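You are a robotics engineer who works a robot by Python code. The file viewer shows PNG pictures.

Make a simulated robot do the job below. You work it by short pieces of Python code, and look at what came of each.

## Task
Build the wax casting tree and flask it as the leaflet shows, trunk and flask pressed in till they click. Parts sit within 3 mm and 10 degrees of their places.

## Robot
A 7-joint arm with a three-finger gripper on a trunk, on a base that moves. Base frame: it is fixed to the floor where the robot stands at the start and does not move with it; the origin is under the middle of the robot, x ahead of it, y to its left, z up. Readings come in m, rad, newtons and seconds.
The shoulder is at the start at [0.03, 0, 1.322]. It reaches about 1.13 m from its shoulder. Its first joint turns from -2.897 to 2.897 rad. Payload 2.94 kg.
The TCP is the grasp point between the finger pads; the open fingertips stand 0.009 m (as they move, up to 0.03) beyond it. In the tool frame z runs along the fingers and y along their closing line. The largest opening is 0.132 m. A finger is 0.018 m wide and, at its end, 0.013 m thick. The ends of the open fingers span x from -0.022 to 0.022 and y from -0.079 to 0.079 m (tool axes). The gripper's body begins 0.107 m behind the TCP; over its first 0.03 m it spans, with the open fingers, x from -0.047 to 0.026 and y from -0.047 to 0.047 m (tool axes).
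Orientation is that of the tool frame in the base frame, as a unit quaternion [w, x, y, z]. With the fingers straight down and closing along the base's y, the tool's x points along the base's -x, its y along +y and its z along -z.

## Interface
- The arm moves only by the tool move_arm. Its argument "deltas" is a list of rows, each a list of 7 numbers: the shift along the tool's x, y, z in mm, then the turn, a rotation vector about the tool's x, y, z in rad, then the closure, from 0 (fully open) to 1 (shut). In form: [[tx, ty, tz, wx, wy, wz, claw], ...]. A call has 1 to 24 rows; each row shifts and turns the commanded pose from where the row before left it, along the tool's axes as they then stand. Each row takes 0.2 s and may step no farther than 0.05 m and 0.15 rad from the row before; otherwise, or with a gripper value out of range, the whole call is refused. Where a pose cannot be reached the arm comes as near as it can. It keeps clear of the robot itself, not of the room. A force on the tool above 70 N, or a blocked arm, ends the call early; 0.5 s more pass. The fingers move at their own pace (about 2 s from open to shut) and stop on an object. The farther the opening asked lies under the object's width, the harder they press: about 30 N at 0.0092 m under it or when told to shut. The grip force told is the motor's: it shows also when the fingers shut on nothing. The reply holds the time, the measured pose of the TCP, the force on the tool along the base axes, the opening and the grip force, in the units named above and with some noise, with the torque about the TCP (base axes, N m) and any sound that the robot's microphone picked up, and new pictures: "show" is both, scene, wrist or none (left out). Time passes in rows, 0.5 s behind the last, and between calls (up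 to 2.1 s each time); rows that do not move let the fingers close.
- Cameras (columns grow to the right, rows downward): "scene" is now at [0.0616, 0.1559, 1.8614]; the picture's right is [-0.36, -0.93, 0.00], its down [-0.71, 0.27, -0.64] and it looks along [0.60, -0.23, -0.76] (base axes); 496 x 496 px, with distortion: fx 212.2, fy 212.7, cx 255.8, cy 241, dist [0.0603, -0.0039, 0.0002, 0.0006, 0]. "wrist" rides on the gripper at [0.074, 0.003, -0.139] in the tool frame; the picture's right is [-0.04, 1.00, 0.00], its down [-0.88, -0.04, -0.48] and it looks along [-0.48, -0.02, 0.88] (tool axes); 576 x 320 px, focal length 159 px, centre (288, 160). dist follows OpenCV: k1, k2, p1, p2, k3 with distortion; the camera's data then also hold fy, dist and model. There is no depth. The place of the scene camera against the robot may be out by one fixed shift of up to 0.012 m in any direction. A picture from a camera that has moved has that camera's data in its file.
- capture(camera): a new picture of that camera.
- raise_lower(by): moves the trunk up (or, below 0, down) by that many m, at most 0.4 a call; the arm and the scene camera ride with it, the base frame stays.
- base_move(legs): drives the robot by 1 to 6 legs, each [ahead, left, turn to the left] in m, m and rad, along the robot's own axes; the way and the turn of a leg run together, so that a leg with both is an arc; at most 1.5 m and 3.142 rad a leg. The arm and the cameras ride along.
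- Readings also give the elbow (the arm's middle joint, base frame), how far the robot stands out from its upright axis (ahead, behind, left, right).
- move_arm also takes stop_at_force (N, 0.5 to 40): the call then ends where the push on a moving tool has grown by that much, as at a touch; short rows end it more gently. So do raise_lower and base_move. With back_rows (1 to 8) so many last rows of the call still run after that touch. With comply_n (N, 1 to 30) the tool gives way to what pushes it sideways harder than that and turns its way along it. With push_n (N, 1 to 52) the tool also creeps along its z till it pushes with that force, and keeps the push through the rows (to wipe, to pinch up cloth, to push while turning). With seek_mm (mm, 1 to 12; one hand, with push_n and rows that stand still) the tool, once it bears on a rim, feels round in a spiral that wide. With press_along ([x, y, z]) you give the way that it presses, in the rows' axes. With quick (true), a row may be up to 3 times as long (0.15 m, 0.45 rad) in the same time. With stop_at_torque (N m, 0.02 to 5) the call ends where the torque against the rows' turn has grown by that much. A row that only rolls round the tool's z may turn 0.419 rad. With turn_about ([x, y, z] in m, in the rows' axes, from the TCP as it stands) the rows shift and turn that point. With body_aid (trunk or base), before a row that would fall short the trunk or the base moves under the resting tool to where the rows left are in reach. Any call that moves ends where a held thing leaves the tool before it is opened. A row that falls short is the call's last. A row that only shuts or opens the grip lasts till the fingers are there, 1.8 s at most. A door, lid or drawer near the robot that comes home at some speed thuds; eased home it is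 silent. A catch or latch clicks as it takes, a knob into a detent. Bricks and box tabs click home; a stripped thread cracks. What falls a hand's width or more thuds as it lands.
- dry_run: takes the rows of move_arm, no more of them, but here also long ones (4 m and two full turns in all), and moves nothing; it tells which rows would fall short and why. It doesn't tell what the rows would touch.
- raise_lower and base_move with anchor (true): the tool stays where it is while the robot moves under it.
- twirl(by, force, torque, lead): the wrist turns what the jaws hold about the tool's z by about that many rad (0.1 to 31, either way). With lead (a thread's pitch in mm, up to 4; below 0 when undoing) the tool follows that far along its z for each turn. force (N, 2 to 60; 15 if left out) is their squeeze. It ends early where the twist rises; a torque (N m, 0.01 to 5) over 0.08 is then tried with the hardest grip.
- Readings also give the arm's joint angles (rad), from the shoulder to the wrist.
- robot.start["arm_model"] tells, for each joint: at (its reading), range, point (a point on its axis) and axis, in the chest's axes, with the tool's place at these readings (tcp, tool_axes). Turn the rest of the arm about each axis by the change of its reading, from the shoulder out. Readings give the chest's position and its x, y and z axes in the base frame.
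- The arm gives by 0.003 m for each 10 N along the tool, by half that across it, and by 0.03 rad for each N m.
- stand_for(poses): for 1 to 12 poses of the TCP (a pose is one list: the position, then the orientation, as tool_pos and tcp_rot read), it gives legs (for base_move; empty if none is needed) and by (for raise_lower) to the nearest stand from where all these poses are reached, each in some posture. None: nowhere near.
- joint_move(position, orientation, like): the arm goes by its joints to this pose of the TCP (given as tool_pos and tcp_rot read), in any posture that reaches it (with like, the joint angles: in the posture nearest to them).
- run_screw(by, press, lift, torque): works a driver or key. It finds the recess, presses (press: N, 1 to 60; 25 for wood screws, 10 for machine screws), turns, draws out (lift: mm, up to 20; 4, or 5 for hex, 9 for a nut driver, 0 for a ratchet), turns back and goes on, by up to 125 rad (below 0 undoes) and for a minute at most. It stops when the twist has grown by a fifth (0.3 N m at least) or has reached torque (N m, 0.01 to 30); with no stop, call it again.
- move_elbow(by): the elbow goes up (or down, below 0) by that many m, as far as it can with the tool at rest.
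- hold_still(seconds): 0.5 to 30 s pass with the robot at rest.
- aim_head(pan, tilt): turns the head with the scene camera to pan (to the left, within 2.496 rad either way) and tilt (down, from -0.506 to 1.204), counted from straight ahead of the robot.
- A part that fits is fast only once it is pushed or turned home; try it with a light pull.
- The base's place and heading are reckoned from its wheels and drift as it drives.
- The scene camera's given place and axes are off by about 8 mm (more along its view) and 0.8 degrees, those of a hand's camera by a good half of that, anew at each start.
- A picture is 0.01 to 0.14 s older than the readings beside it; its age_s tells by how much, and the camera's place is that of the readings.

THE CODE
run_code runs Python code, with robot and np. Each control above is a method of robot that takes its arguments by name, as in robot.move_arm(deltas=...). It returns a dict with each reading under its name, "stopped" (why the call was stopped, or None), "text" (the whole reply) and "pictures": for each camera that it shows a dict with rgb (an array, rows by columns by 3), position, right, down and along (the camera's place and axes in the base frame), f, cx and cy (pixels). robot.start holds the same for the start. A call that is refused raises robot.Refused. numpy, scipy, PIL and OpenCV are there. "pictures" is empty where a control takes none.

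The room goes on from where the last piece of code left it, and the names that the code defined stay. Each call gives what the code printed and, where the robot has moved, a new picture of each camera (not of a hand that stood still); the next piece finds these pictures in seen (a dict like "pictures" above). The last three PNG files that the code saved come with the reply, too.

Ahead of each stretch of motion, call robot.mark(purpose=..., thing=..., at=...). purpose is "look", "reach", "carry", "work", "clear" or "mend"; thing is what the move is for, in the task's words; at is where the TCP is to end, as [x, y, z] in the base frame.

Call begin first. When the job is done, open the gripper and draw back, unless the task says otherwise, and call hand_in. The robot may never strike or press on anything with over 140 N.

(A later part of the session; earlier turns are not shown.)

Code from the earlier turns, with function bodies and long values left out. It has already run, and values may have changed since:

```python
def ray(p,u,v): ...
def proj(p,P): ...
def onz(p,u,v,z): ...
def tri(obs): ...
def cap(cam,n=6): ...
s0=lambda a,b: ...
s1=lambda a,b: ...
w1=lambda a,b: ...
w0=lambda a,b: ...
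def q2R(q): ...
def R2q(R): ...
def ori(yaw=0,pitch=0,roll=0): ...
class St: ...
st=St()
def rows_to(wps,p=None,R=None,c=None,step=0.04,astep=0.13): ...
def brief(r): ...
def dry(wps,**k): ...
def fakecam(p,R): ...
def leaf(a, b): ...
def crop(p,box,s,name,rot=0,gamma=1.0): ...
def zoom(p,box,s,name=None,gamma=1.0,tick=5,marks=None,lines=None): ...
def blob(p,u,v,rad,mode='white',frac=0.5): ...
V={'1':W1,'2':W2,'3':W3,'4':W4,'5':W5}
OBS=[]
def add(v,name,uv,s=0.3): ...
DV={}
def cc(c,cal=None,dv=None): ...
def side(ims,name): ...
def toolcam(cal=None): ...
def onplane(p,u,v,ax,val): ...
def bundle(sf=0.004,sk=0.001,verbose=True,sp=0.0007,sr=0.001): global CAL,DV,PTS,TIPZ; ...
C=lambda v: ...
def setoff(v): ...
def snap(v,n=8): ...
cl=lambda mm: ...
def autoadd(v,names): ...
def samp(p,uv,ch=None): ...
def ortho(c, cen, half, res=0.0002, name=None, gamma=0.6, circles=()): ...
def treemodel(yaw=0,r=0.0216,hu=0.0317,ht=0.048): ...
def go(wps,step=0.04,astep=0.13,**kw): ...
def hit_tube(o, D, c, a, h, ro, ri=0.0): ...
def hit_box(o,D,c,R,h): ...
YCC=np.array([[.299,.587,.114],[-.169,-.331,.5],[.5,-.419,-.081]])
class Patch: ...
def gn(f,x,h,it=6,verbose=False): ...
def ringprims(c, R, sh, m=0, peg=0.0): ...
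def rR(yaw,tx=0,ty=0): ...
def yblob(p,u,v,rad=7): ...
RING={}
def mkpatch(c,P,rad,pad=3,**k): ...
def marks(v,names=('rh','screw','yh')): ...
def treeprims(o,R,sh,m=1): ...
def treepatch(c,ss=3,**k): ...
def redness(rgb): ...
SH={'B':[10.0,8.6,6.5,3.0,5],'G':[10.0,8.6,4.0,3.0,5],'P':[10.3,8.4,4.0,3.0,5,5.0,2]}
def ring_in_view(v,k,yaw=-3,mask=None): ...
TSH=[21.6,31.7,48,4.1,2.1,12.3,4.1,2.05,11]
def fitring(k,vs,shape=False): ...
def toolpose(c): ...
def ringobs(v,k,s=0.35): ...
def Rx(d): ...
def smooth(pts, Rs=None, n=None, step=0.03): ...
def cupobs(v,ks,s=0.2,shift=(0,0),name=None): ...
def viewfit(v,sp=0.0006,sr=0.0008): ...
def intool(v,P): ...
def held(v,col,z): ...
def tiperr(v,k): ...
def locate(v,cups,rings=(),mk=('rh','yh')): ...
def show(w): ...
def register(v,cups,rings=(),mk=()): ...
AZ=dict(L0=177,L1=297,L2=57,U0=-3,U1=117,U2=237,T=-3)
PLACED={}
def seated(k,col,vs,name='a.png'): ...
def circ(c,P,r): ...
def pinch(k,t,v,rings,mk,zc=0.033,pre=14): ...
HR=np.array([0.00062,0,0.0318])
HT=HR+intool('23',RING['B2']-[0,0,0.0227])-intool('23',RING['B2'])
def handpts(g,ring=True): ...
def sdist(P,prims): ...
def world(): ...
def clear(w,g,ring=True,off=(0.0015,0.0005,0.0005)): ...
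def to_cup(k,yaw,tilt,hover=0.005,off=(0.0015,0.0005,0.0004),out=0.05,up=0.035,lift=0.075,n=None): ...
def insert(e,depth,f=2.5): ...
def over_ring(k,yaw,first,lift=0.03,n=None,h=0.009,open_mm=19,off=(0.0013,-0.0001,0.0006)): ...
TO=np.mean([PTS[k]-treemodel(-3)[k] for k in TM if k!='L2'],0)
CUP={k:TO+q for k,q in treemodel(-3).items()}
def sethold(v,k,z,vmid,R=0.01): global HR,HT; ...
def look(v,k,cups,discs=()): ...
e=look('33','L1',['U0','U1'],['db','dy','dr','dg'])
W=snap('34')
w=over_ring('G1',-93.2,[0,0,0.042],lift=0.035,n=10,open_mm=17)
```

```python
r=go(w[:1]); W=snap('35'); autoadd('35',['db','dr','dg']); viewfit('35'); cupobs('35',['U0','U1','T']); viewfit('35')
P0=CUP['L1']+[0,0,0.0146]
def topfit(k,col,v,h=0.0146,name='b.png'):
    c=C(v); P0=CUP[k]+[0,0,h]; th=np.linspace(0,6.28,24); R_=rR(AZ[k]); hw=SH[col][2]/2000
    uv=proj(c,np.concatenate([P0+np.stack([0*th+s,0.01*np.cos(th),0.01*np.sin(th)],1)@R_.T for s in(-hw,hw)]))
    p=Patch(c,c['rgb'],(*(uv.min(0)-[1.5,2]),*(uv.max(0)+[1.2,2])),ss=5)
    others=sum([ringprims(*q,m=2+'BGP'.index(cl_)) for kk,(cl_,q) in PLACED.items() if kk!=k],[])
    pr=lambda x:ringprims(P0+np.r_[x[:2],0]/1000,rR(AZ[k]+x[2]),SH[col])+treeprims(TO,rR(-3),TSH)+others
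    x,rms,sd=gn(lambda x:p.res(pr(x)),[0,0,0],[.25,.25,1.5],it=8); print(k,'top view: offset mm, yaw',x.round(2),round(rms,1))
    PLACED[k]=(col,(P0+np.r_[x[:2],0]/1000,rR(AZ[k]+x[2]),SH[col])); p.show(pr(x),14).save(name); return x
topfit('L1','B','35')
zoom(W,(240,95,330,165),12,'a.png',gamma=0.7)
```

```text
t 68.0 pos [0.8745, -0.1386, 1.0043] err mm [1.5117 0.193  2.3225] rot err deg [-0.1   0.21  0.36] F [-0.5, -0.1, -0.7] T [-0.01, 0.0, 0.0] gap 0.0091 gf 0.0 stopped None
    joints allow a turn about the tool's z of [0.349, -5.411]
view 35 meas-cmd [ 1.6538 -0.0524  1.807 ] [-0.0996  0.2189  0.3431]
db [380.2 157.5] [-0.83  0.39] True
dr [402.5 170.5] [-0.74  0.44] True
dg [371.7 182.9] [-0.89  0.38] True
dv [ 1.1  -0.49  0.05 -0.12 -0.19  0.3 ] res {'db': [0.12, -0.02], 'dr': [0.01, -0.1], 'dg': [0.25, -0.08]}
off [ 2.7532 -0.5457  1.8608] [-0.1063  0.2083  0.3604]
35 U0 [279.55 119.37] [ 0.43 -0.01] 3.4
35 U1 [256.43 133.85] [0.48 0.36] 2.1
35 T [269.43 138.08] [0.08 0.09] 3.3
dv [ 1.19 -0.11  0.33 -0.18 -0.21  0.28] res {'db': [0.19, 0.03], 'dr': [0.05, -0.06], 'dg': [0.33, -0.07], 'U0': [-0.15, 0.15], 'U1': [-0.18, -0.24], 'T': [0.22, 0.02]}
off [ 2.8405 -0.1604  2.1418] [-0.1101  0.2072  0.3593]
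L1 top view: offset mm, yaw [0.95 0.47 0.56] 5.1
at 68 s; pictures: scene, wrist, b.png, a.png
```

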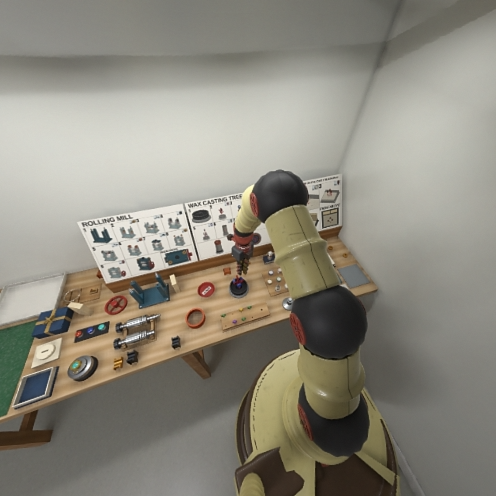

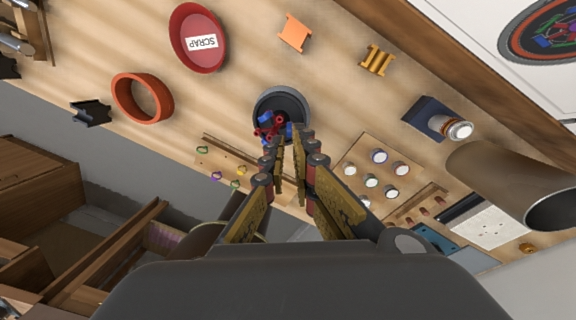

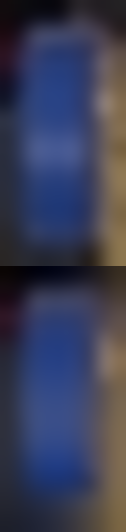

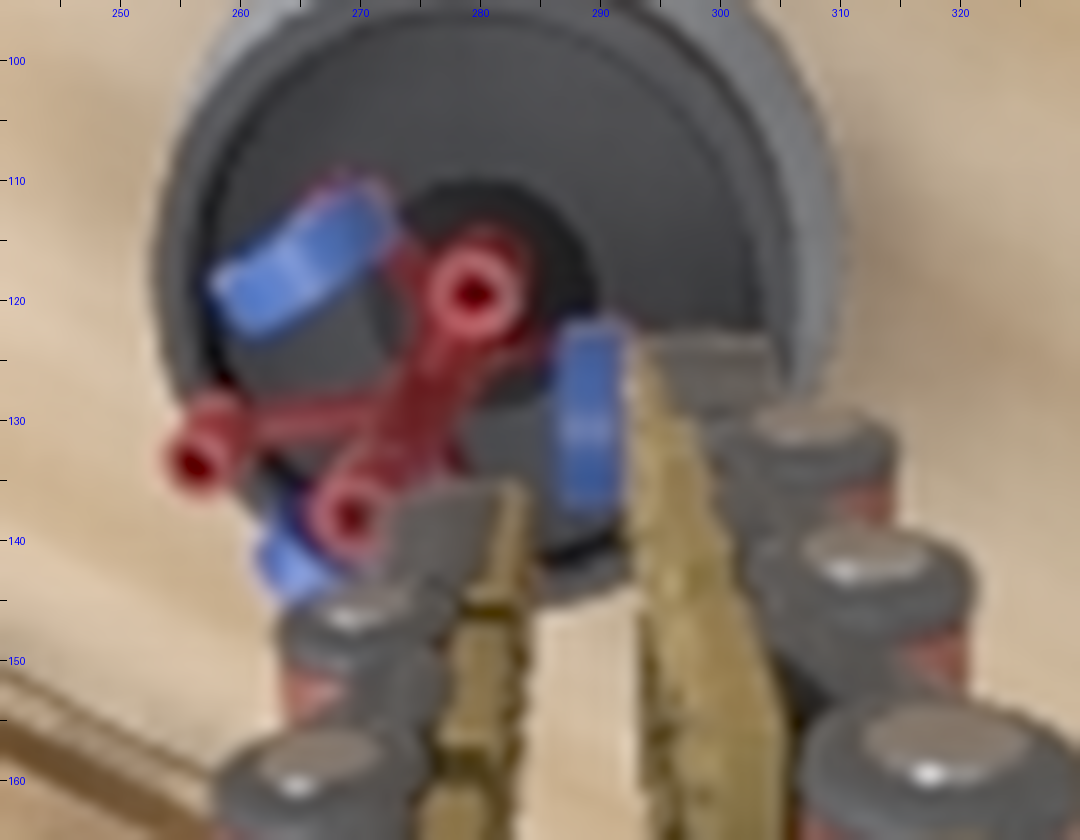

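```python
robot.mark(purpose='reach',thing='green ring',at=(RING['G1']+[0,0,0.033]).round(4).tolist())
r=go(w[1:]); W=snap('36')
register('36',['U1','T'],['G1','G2','P','G3'],())
zoom(W,(370,70,530,190),8,'b.png',gamma=0.8,marks=[proj(C('36'),CUP[k]) for k in CUP]+[proj(C('36'),CUP[k]+[0,0,0.0146]) for k in('L0','L1','L2')])
t,yw=ring_in_view('36','G1')
```

```text
t 70.6 pos [0.7352, -0.1284, 0.9236] err mm [0.7176 0.1783 2.1053] rot err deg [-0.16  0.17  0.36] F [-0.2, -0.1, -0.1] T [0.05, 0.01, -0.01] gap 0.0172 gf 0.1 stopped None
    joints allow a turn about the tool's z of [1.222, -4.712]
view 36 meas-cmd [ 1.294  -0.4776  1.2601] [-0.1501  0.1921  0.3311]
dv [ 0.33  0.45 -0.09 -0.01 -0.04 -0.21] res {'G1': [-0.16, 0.23], 'G2': [0.0, -0.31], 'P': [0.13, -0.12], 'G3': [0.07, 0.05]}
off [ 1.6265 -0.032   1.1739] [-0.1505  0.19    0.319 ]
36 U1 [444.63 112.36] [0.28 0.28] 6.0
36 T [468.92 144.16] [0.02 0.02] 5.8
dv [ 0.3   0.5  -0.17 -0.13 -0.07 -0.08] res {'G1': [-0.13, 0.29], 'G2': [0.03, -0.26], 'P': [0.16, -0.08], 'G3': [0.13, 0.07], 'U1': [-0.16, -0.17], 'T': [0.11, 0.11]}
off [1.5934 0.0195 1.0899] [-0.1574  0.1883  0.3264]
G1 fit [ 735.8644 -128.7005   -1.2567] 3.7742092824625844 tool mm [-0.0282 -0.0708 42.4906]
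at 71 s; pictures: scene, wrist, b.png, c.png
```

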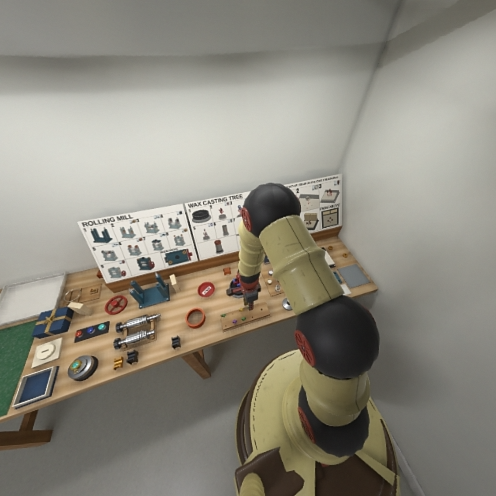

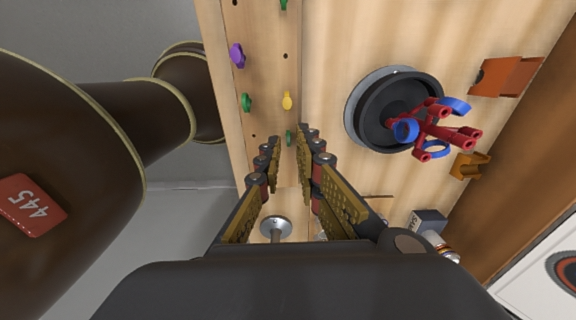

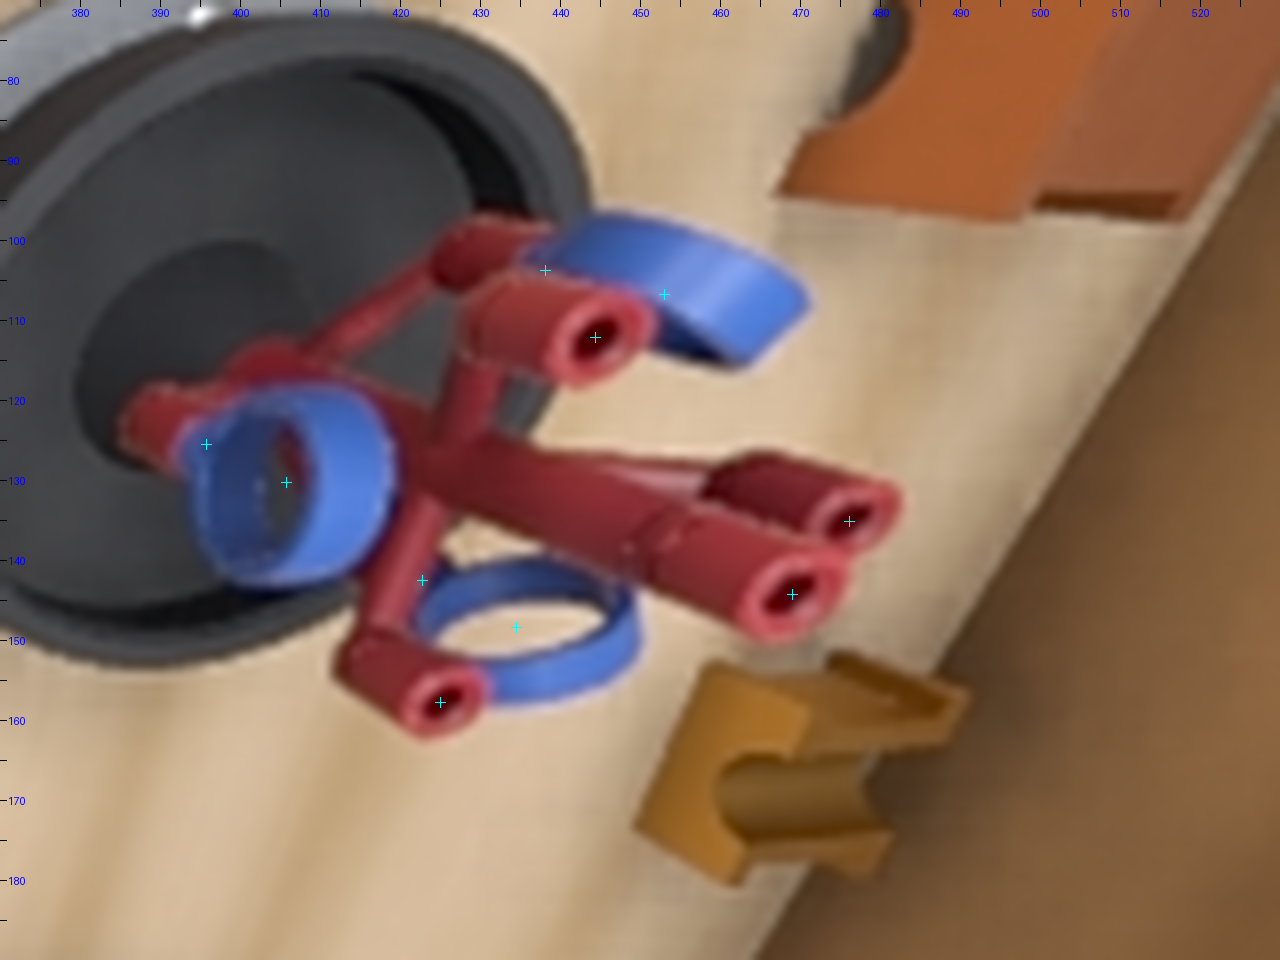

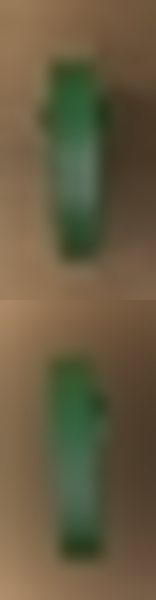

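```python
cupobs('36',['U0','U2']); viewfit('36')
seated('L1','B',['35','36'],'b.png'); seated('L2','B',['28','29','35','36'],'b.png'); seated('L0','B',['21','22','24','36'],'b.png')
PTS['h2']=onz(C('36'),*blob(V['36'],285.5,56,4,'dark'),PTS['h1'][2]); print(PTS['h2'])
pinch('G1',t,'37',['G2','P','G1'],('h2',),zc=0.0328,pre=13)
```

```text
36 U0 [476.02 135.28] [-0.1  0.1] 5.8
36 U2 [425.55 157.84] [0.45 0.06] 5.8
dv [ 0.26  0.52 -0.19 -0.1  -0.21 -0.05] res {'G1': [-0.09, 0.32], 'G2': [0.06, -0.24], 'P': [0.2, -0.06], 'G3': [0.18, 0.1], 'U1': [-0.11, -0.13], 'T': [0.16, 0.15], 'U0': [0.14, -0.07], 'U2': [-0.4, -0.03]}
off [1.5527 0.0463 1.0724] [-0.1557  0.18    0.3283]
L1 offset mm / yaw deg [-0.31  0.16  1.32  0.6 ] rms 6.4 [0.09 0.05 0.09 0.18]
L2 offset mm / yaw deg [-0.16  0.24  0.82 -0.46] rms 7.6 [0.06 0.03 0.07 0.16]
L0 offset mm / yaw deg [-0.43 -0.12  1.44  0.5 ] rms 5.7 [0.04 0.02 0.06 0.21]
[ 0.7403 -0.0446  0.8667]
t 71.7 pos [0.7365, -0.1271, 0.9125] err mm [2.0899 1.5025 0.696 ] rot err deg [-0.16  0.17  0.36] F [-0.3, -0.9, 0.7] T [-0.01, 0.03, -0.01] gap 0.013 gf 0.1 stopped None
    joints allow a turn about the tool's z of [1.222, -4.712]
view 37a meas-cmd [2.5274 0.8892 1.1516] [-0.155   0.1482  0.2957]
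37a h2 [284.3  55.9] [-0.22 -0.23] True
dv [ 0.25 -0.15  0.03 -0.03 -0.02 -0.07] res {'h2': [-0.05, 0.07], 'G2': [0.13, -0.09], 'P': [0.04, -0.1], 'G1': [-0.03, 0.2]}
off [2.7779 0.738  1.1809] [-0.1566  0.1471  0.2919]
G1 fit [ 736.0608 -128.3082   -1.0723] 4.660858861181578 tool mm [-0.4061 -1.0237 32.8942]
t 72.6 pos [0.7361, -0.1275, 0.9136] err mm [2.7347 1.4508 1.8901] rot err deg [-0.24  0.25  0.36] F [-0.4, -0.1, -0.3] T [-0.03, -0.01, -0.01] gap 0.0046 gf 26.3 stopped None
    mean force [-0.03, 0.12, 0.11]
    joints allow a turn about the tool's z of [1.222, -4.712]
view 37 meas-cmd [2.8399 0.8999 1.9023] [-0.2708  0.2535  0.3124]
37 h2 [285.5  55.4] [ 0.13 -0.12] True
dv [ 0.02 -0.01 -0.25 -0.04 -0.01 -0.02] res {'h2': [-0.16, 0.08], 'G2': [0.01, -0.17], 'P': [0.14, 0.04]}
off [2.8582 0.8898 1.6505] [-0.2729  0.2531  0.3113]
ring in tool [-0.4728 -0.2711 33.27  ]
edges [(np.float64(132.8), np.float64(-1.7)), (np.float64(150.2), np.float64(3.8))]
at 73 s; pictures: scene, wrist, b.png, c.png, a.png
```

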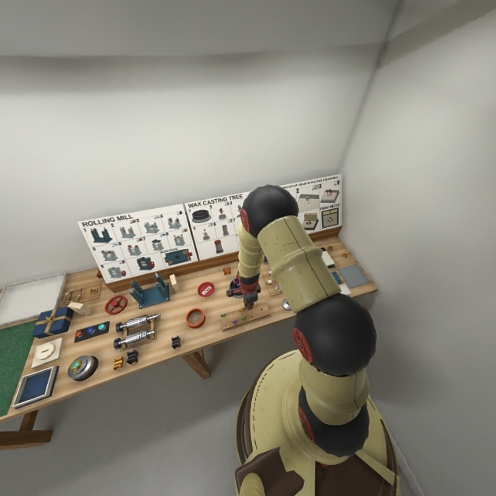

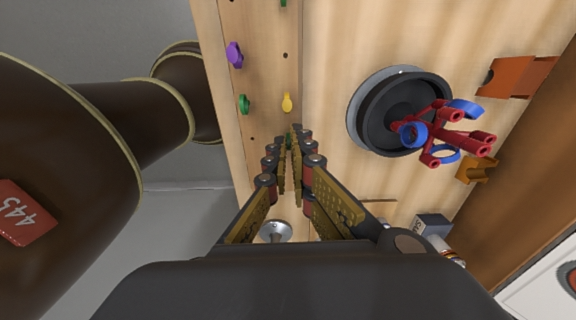

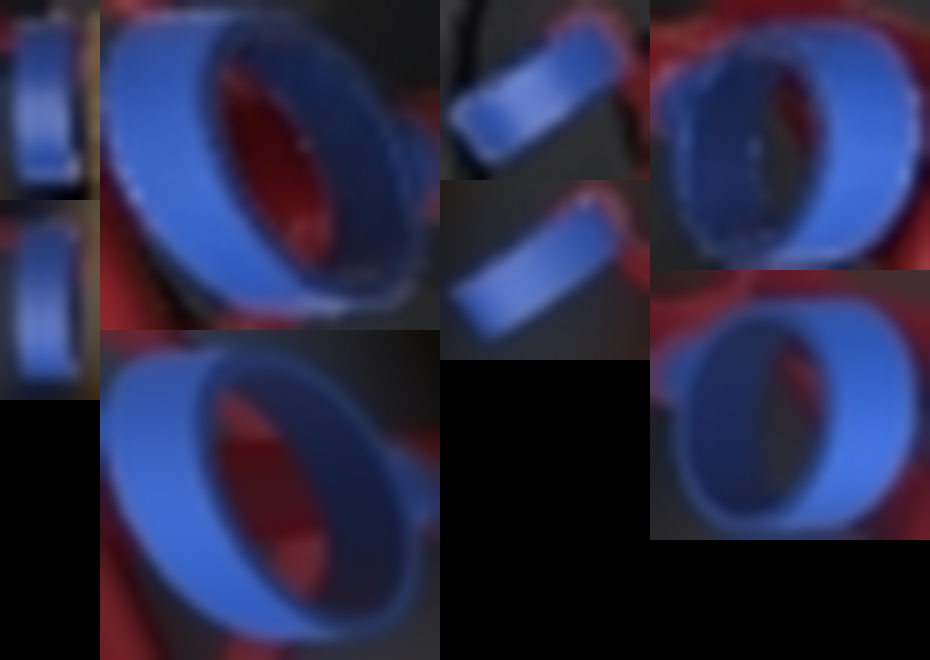

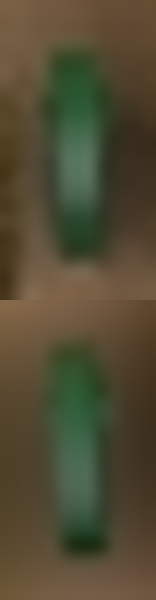

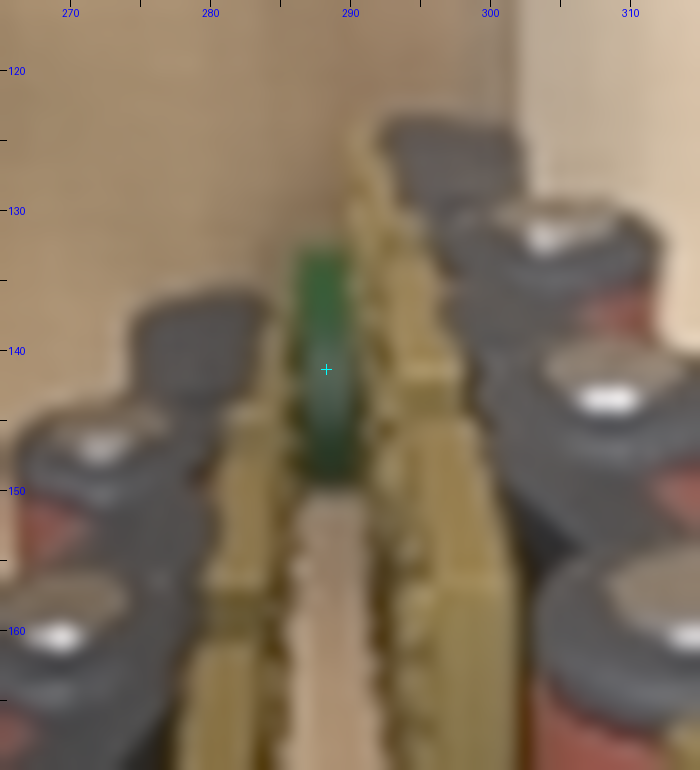

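```python
sethold('37','G1',0.0331,141.45)
w=to_cup('U0',-93.2,0,out=0.012,up=0.075,lift=0.135,n=12,off=(0.0025,0.0005,0.0012)); show(w); m=clear(w,4.4); 
assert m>2
robot.mark(purpose='carry',thing='green ring',at=(w[-1]['p']-[0,0,0.012]).round(4).tolist())
r=go(w); e=look('38','U0',['U1','U2']); held('38','G',0)
```

```text
held [-0.5929  0.     33.1   ] [-0.4796  0.     55.7995]
[[733, -129, 925], [734, -129, 935], [736, -129, 951], [741, -128, 972], [751, -128, 994], [766, -126, 1015], [787, -125, 1032], [812, -122, 1045], [838, -120, 1049], [861, -118, 1046], [877, -116, 1033], [882, -116, 1017], [882, -116, 1007], [881, -115, 1003]]
clearance [79.6 79.3 78.5 78.4 74.1 72.7 63.5 54.  39.6 30.7 22.  17.7  8.3  4.3]
t 76.3 pos [0.8823, -0.1125, 1.0039] err mm [1.272  2.9902 1.0329] rot err deg [-0.16  0.    0.28] F [-0.6, -0.3, -0.5] T [-0.01, -0.01, 0.0] gap 0.0046 gf 28.4 stopped None
    joints allow a turn about the tool's z of [1.222, -4.712]
view 38 meas-cmd [2.5151 2.2409 0.4799] [-0.2344 -0.0011  0.248 ]
38 U1 [261.75 121.39] [-0.28 -0.14] 4.3
38 U2 [264.59 148.64] [-0.56 -0.12] 5.4
dv [ 0.45 -0.2   0.01 -0.01 -0.05  0.08] res {'U1': [-0.11, 0.01], 'U2': [0.2, 0.01]}
off [2.9686 2.0402 0.4896] [-0.2352 -0.0037  0.2524]
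cup - tip (base mm) [-0.47 -1.31 -4.29]
edges [(np.float64(128.9), np.float64(1.7)), (np.float64(131.8), np.float64(2.7)), (np.float64(133.2), np.float64(-2.5)), (np.float64(140.1), np.float64(1.3)), (np.float64(146.3), np.float64(-1.6)), (np.float64(150.5), np.float64(4.8))]
at 76 s; pictures: scene, wrist, a.png
```

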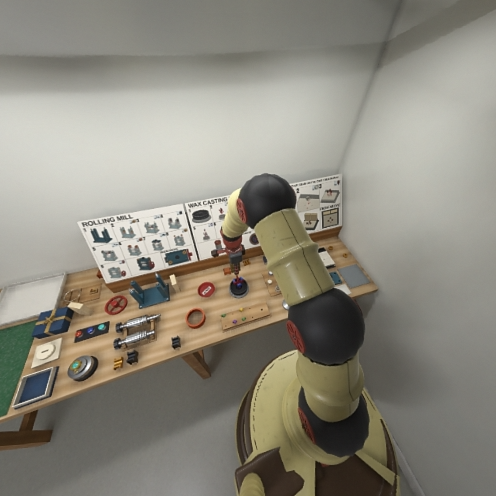

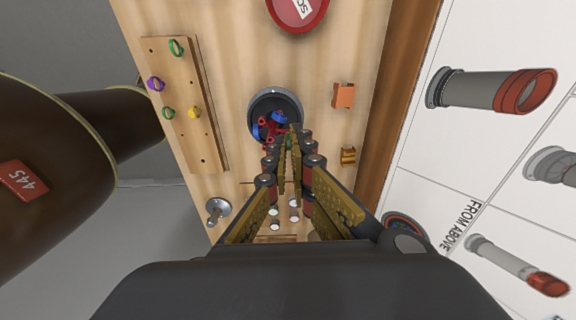

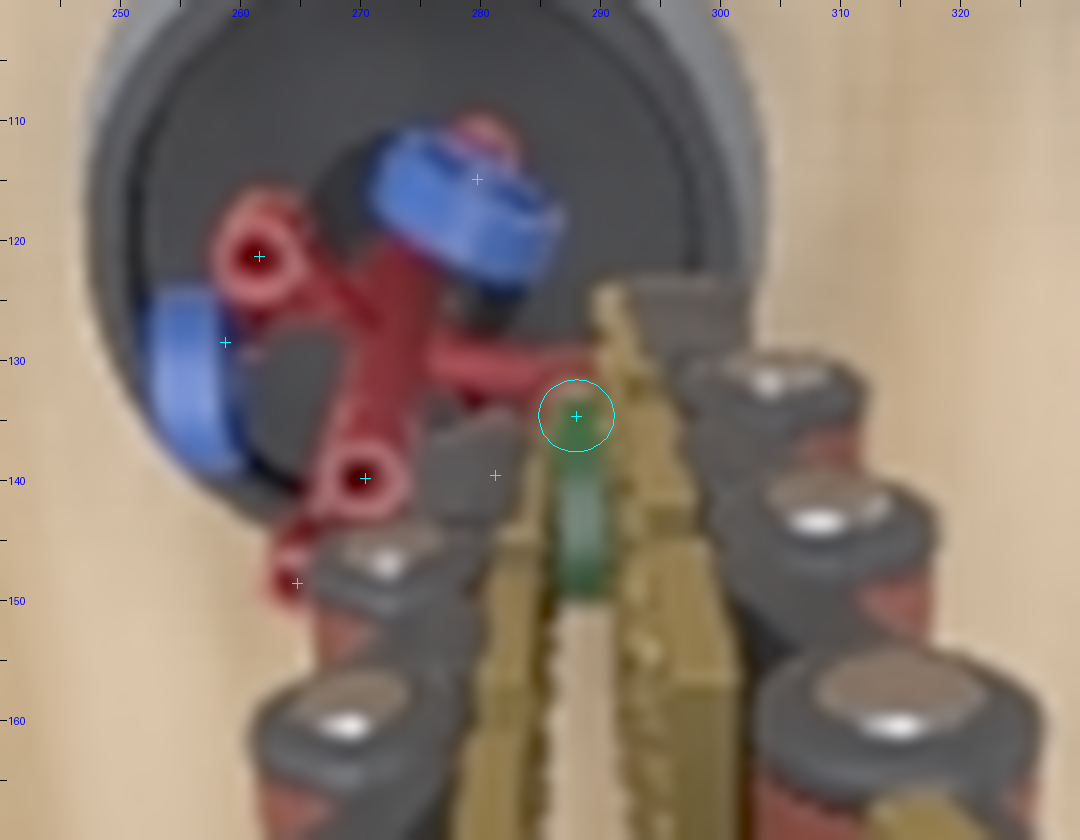

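```python
OBS[:]=[o for o in OBS if o[:2]!=('38','U2')]
register('38',['U1','T'],['G2','G3'],('rh','h1','h2')); e=tiperr('38','U0')
def look(v,k,cups,discs=(),rings=(),mk=()):
    W=snap(v)
    if discs: autoadd(v,discs)
    register(v,cups,rings,mk); e=tiperr(v,k); c=C(v)
    zoom(W,(240,100,330,170),12,'a.png',marks=[proj(c,CUP[q]) for q in CUP],lines=[circ(c,CUP[k],0.0041)],gamma=0.7); return e
r=go([dict(p=st.p+e*[0.75,0.75,1]+[0,0,0.0015],n=2)],stop_at_force=3)
e=look('39','U0',['U1','T'],rings=['G2'],mk=('rh','h1','h2'))
```

```text
38 rh [203.  160.9] [-0.5  -0.17] True
38 h1 [182.2 135.2] [-0.42 -0.24] True
38 h2 [191.5  82.5] [-0.27 -0.12] True
dv [ 0.31 -0.27 -0.15 -0.07 -0.14  0.24] res {'U1': [-0.03, -0.03], 'rh': [0.23, 0.08], 'h1': [0.11, 0.12], 'h2': [-0.06, -0.08], 'G2': [0.12, 0.09], 'G3': [-0.04, -0.0]}
off [2.8257 1.9714 0.3338] [-0.2382 -0.0093  0.2616]
38 U1 [261.68 121.37] [-0.04  0.  ] 4.0
38 T [270.14 139.85] [-0.37 -0.  ] 2.7
dv [ 0.55 -0.25  0.03 -0.03  0.    0.27] res {'rh': [0.17, 0.05], 'h1': [0.06, 0.1], 'h2': [-0.13, -0.06], 'G2': [0.07, 0.09], 'G3': [-0.1, 0.05], 'U1': [-0.11, -0.01], 'T': [0.19, -0.02]}
off [3.0632 1.9897 0.5086] [-0.236  -0.0011  0.2633]
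cup - tip (base mm) [-0.57 -1.26 -4.31]
t 77.2 pos [0.8828, -0.1138, 1.0017] err mm [2.1972 2.635  1.6439] rot err deg [-0.16  0.    0.28] F [0.6, 0.2, 0.1] T [-0.01, 0.03, -0.03] gap 0.0046 gf 28.9 stopped None
    joints allow a turn about the tool's z of [1.222, -4.538]
view 39 meas-cmd [2.7026 2.4039 0.7322] [-0.1873  0.0165  0.2131]
39 rh [202.2 160.9] [-0.78 -0.59] True
39 h1 [181.1 134.8] [-0.74 -0.72] True
39 h2 [190.2  81.5] [-0.69 -0.81] True
dv [ 0.57 -1.11 -0.1  -0.18 -0.15  0.32] res {'rh': [0.24, 0.11], 'h1': [0.11, 0.14], 'h2': [-0.01, -0.0], 'G2': [0.05, 0.12]}
off [3.2722 1.298  0.6332] [-0.1975  0.0076  0.2312]
39 U1 [261.07 120.8 ] [-0.15  0.16] 3.3
39 T [269.89 139.45] [-0.24  0.05] 3.6
dv [ 0.81 -0.98  0.03 -0.2  -0.03  0.38] res {'rh': [0.18, 0.14], 'h1': [0.06, 0.18], 'h2': [-0.07, 0.09], 'G2': [0.01, 0.18], 'U1': [-0.0, -0.07], 'T': [0.07, 0.02]}
off [3.5119 1.4224 0.7643] [-0.1987  0.0146  0.2349]
cup - tip (base mm) [-0.57  0.22 -1.76]
at 77 s; pictures: scene, wrist, c.png, a.png
```

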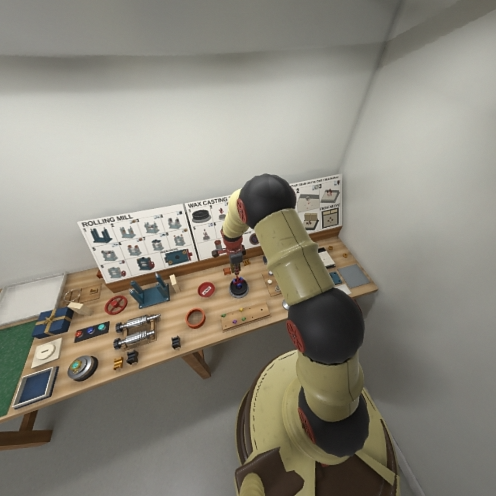

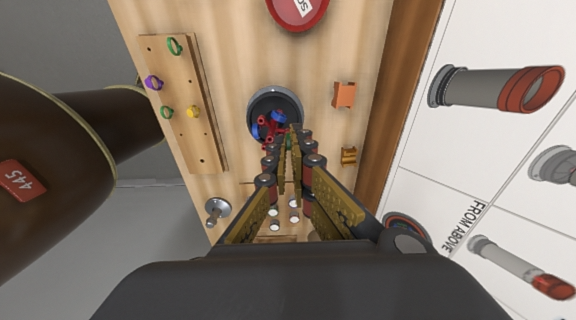

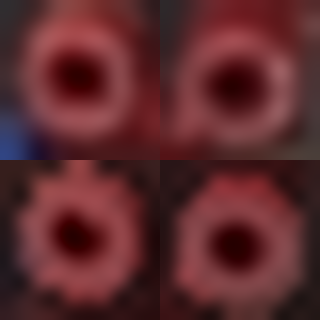

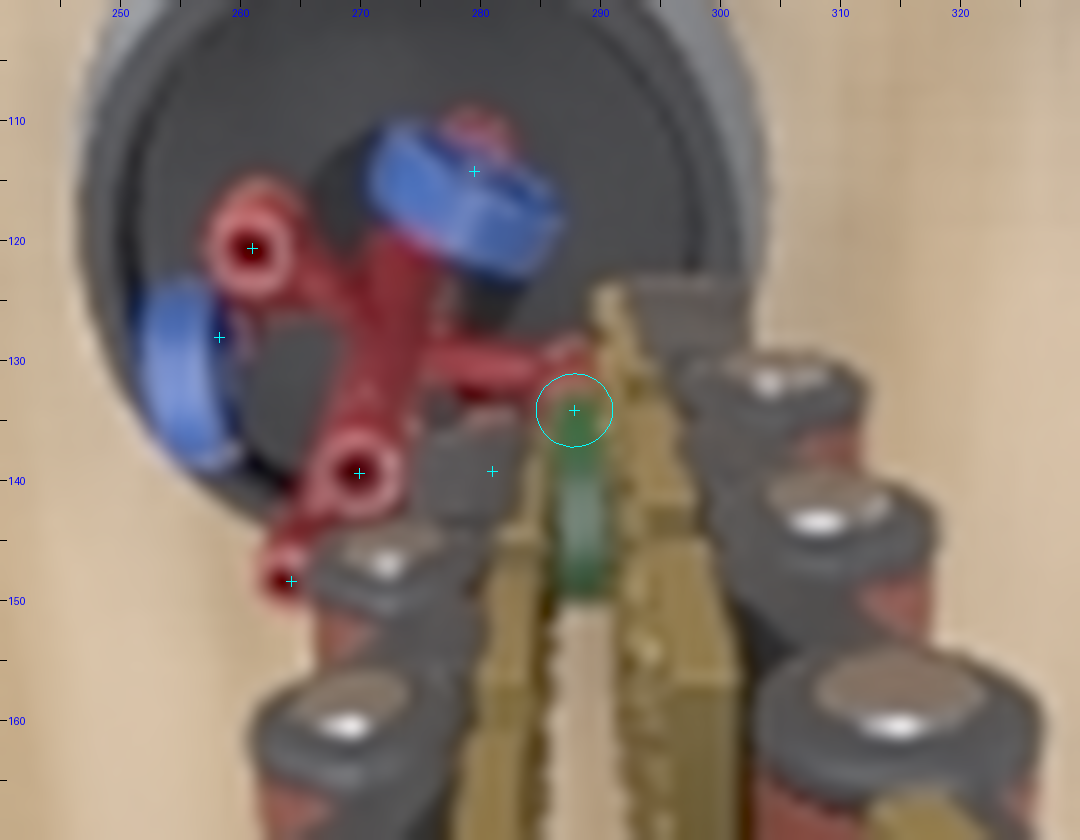

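```python
r=insert(e*[0.8,0.8,1],0.0095,3)
e=look('40','U0',['U1','T'],rings=['G2'],mk=('rh','h1','h2')); held('40','G',0)
```

```text
t 78.9 pos [0.883, -0.1153, 0.9977] err mm [2.8571 0.9621 0.    ] rot err deg [-0.16  0.    0.28] F [0.1, -0.3, -0.1] T [-0.05, 0.02, -0.01] gap 0.0046 gf 28.6 stopped stopped in row 6: the force on the tool changed by as much as was asked; the commanded pose now lies on the row's line, as far along as the tool got
    joints allow a turn about the tool's z of [1.222, -4.538]
    stopped in row 6 the force on the tool changed by as much as was asked; the commanded pose now lies on the row's line, as far along as the tool got
view 40 meas-cmd [ 3.1337  1.2803 -0.3651] [-0.2657 -0.0238  0.3088]
40 rh [201.9 162.1] [0.11 0.39] True
40 h1 [180.5 135.9] [0.16 0.42] True
40 h2 [189.6  81.6] [0.27 0.23] True
dv [-0.16  0.41 -0.11  0.12 -0.01 -0.1 ] res {'rh': [0.03, -0.17], 'h1': [-0.01, -0.17], 'h2': [-0.1, 0.09], 'G2': [-0.01, -0.01]}
off [ 2.9782  1.6885 -0.4704] [-0.2587 -0.0241  0.303 ]
40 U1 [261.71 121.98] [0.22 0.27] 4.0
40 T [270.46 140.92] [-0.09  0.12] 3.1
dv [-0.19  0.57 -0.17  0.05  0.01  0.08] res {'rh': [0.05, -0.1], 'h1': [0.02, -0.09], 'h2': [-0.06, 0.18], 'G2': [0.02, 0.07], 'U1': [-0.17, -0.13], 'T': [0.13, 0.03]}
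off [ 2.9444  1.8529 -0.5389] [-0.2629 -0.0234  0.3133]
cup - tip (base mm) [ 0.41 -0.32  1.9 ]
edges [(np.float64(129.3), np.float64(1.3)), (np.float64(131.9), np.float64(1.1)), (np.float64(140.1), np.float64(1.2)), (np.float64(146.2), np.float64(-1.6)), (np.float64(150.5), np.float64(5.0))]
at 79 s; pictures: scene, wrist, c.png, a.png
```

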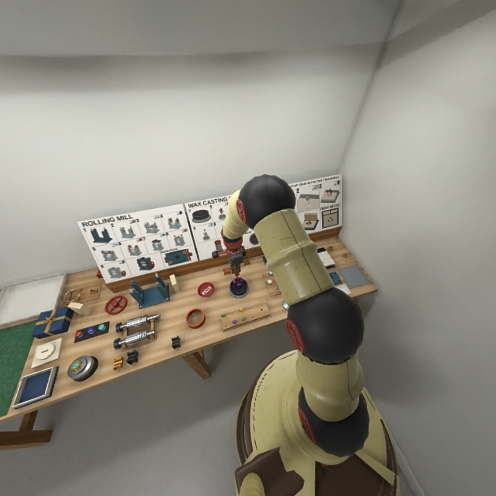

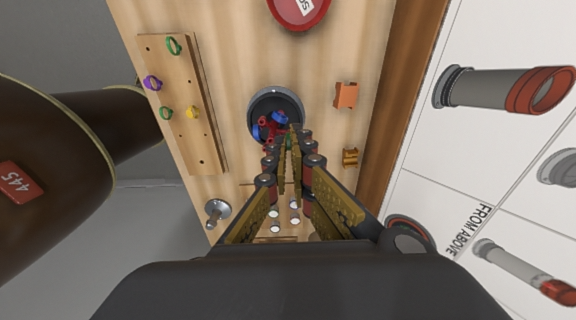

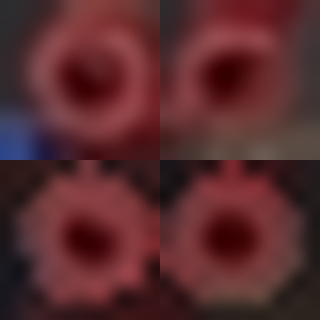

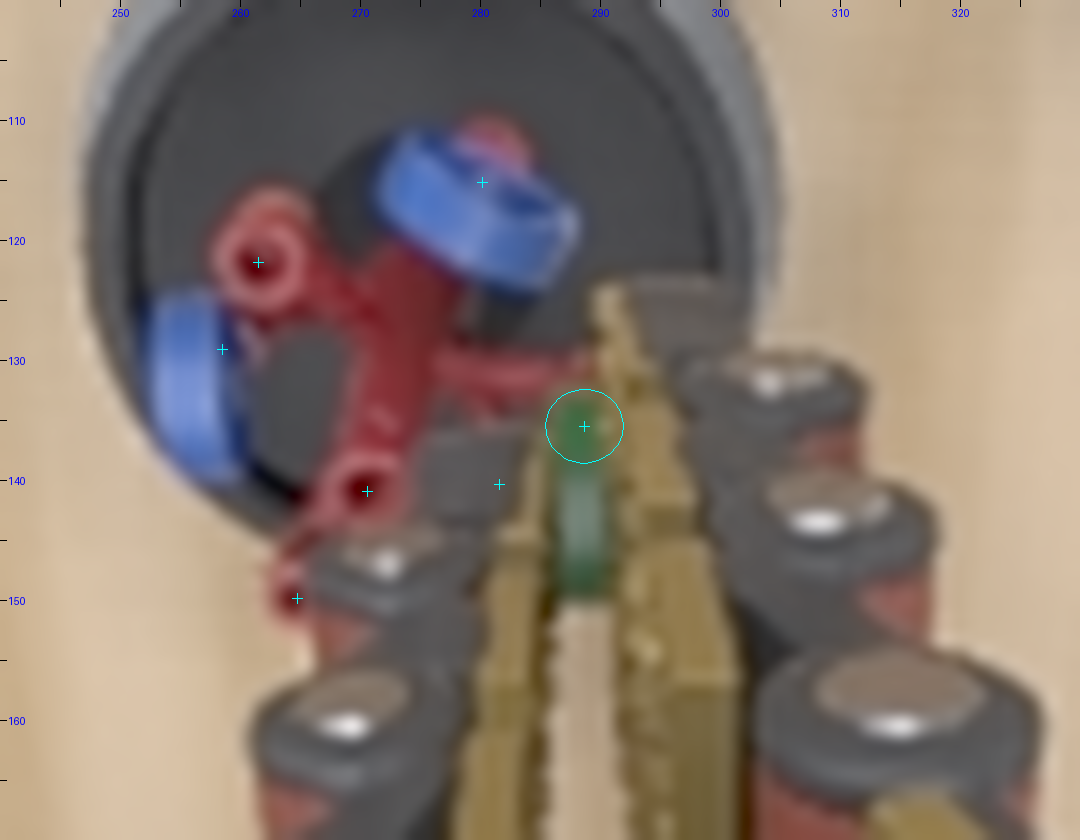

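```python
def ucentre(v,vs=(135,137,147,148.5)):
    us=np.arange(282,295,0.05); out=[]
    for w_ in vs:
        g=np.gradient(samp(V[v],np.stack([us,0*us+w_],1))@YCC[0]); m=288+(w_-135)*0.04
        L=us[(us<m-0.8)&(us>m-3.8)][g[(us<m-0.8)&(us>m-3.8)].argmin()]; R_=us[(us>m+0.8)&(us<m+3.8)][g[(us>m+0.8)&(us<m+3.8)].argmax()]
        out.append((round(R_-L,1),round(float(onplane(toolcam(),(L+R_)/2,w_,2,0.028)[1]*1000),2)))
    print(v,[(float(a),b) for a,b in out])
for v in ['15','23','30','37']: ucentre(v)
print(intool('40',CUP['U0'])*1000,HT*1000)
for v,k in [('19','L0'),('25','L2'),('26','L2'),('33','L1')]:
    if v in DV: print(v,intool(v,CUP[k])*1000)
```

```text
15 [(5.9, -0.39), (6.1, -0.11), (4.9, 1.22), (5.6, 0.56)]
23 [(5.8, -0.36), (6.8, 0.13), (7.6, -0.29), (7.5, -0.36)]
30 [(5.8, -0.33), (6.9, 0.08), (7.5, -0.24), (6.5, -0.59)]
37 [(3.8, -0.36), (4.1, -0.25), (6.4, -0.15), (6.5, -0.19)]
[-0.7917  0.4318 53.898 ] [-0.4796  0.     55.7995]
19 [-0.9772 -0.869  50.6776]
33 [-0.7417 -0.3678 50.3059]
at 79 s; pictures: none, as the robot has not moved
```

```python
HT[1]=HR[1]=-0.00027
p0=st.p+st.R@np.array([-0.00025,0.0006,0])
r=go([dict(p=p0+[0,0,0.0005]),dict(n=1),dict(p=p0-[0,0,0.0076],n=7),dict(n=2)],stop_at_force=3.5)
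e=look('41','U0',['U1','T'],rings=['G2'],mk=('rh','h1','h2')); held('41','G',0)
```

```text
t 81.3 pos [0.8833, -0.1152, 0.9901] err mm [2.572  1.3453 0.    ] rot err deg [-0.25 -0.07  0.28] F [1.6, 0.1, 0.0] T [0.03, -0.06, -0.02] gap 0.0046 gf 28.5 stopped None
    mean force [0.73, 0.03, -0.09]
    joints allow a turn about the tool's z of [1.222, -4.538]
view 41 meas-cmd [ 3.5567  1.5291 -0.6818] [-0.259  -0.0996  0.3243]
41 rh [199.6 163.8] [ 0.51 -0.04] True
41 h1 [177.5 137. ] [ 0.68 -0.1 ] True
41 h2 [186.4  81.6] [ 0.88 -0.07] True
dv [-0.71  0.07  0.34  0.05  0.23  0.03] res {'rh': [-0.02, -0.06], 'h1': [-0.11, 0.03], 'h2': [-0.23, 0.07], 'G2': [0.02, 0.04]}
off [ 2.8457  1.5993 -0.3403] [-0.2561 -0.0865  0.326 ]
41 U1 [260.44 123.07] [ 0.3  -0.07] 4.3
41 T [269.23 142.96] [-0.27 -0.02] 5.1
dv [-0.71  0.05  0.39  0.08  0.25  0.06] res {'rh': [-0.01, -0.09], 'h1': [-0.1, 0.0], 'h2': [-0.21, 0.05], 'G2': [0.04, 0.01], 'U1': [-0.3, 0.04], 'T': [0.27, -0.01]}
off [ 2.8499  1.5762 -0.287 ] [-0.2543 -0.0856  0.3275]
cup - tip (base mm) [0.13 0.21 9.25]
edges [(np.float64(131.0), np.float64(1.9)), (np.float64(140.1), np.float64(1.2)), (np.float64(146.2), np.float64(-1.5)), (np.float64(150.5), np.float64(4.6))]
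at 81 s; pictures: scene, wrist, c.png, a.png
```

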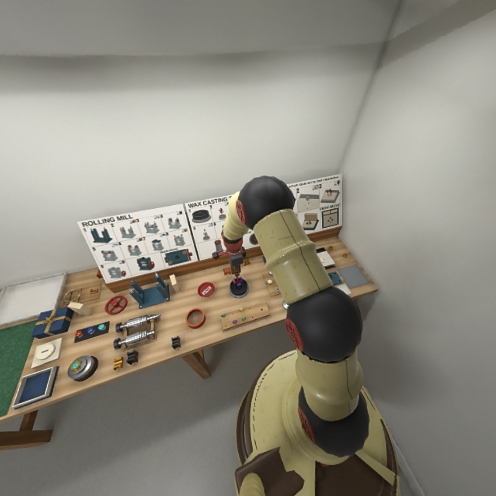

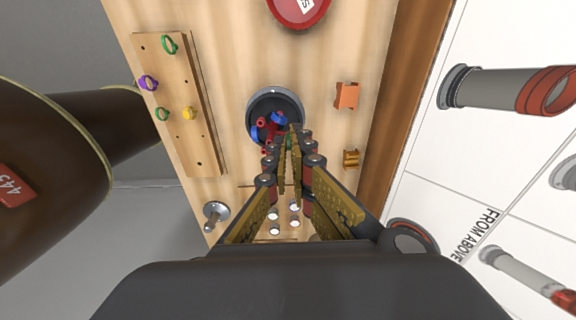

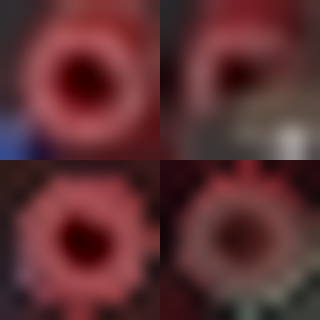

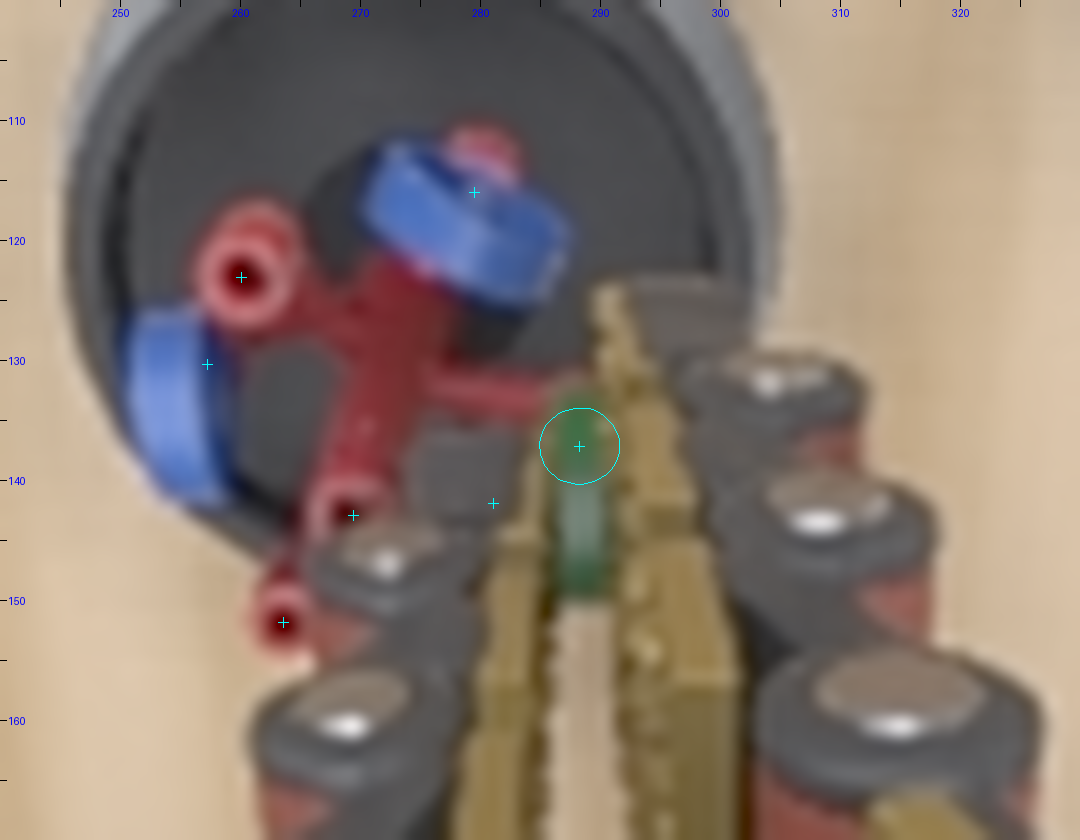

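```python
r=go([dict(p=st.p+[0.0001,0,-0.002],n=3),dict(n=2)],stop_at_force=3)
e=look('42','U0',['U1'],rings=['G2'],mk=('rh','h1','h2')); held('42','G',0); print('T',intool('42',CUP['T'])*1000)
```

```text
t 82.6 pos [0.8834, -0.115, 0.9901] err mm [2.572  1.5453 2.    ] rot err deg [-0.49  0.01  0.28] F [1.0, -0.5, 0.6] T [-0.05, -0.07, 0.04] gap 0.0046 gf 27.9 stopped stopped in row 4: the force on the tool changed by as much as was asked; the commanded pose now lies on the row's line, as far along as the tool got
    joints allow a turn about the tool's z of [1.222, -4.712]
    stopped in row 4 the force on the tool changed by as much as was asked; the commanded pose now lies on the row's line, as far along as the tool got
view 42 meas-cmd [3.5724 1.7366 1.3191] [-0.418  -0.048   0.3121]
42 rh [199.7 163.8] [0.52 0.11] True
42 h1 [177.6 137.1] [0.66 0.02] True
42 h2 [186.4  81.8] [0.91 0.18] True
dv [-0.66  0.29  0.3   0.1   0.21 -0.03] res {'rh': [-0.02, -0.09], 'h1': [-0.08, 0.04], 'h2': [-0.24, -0.01], 'G2': [0.02, 0.01]}
off [2.9099 2.0221 1.6166] [-0.4124 -0.0361  0.3106]
42 U1 [260.43 123.34] [ 0.37 -0.08] 4.6
dv [-1.02  0.2   0.08  0.09  0.03 -0.01] res {'rh': [0.07, -0.08], 'h1': [-0.0, 0.02], 'h2': [-0.13, -0.09], 'G2': [0.1, -0.03], 'U1': [-0.11, 0.03]}
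off [2.5495 1.9338 1.4025] [-0.4129 -0.0465  0.3116]
cup - tip (base mm) [0.37 0.01 9.56]
edges [(np.float64(131.0), np.float64(2.1)), (np.float64(140.1), np.float64(1.1)), (np.float64(146.2), np.float64(-1.5)), (np.float64(150.4), np.float64(4.5))]
T [ -0.5941 -21.4688  29.9143]
at 83 s; pictures: scene, wrist, c.png, a.png
```

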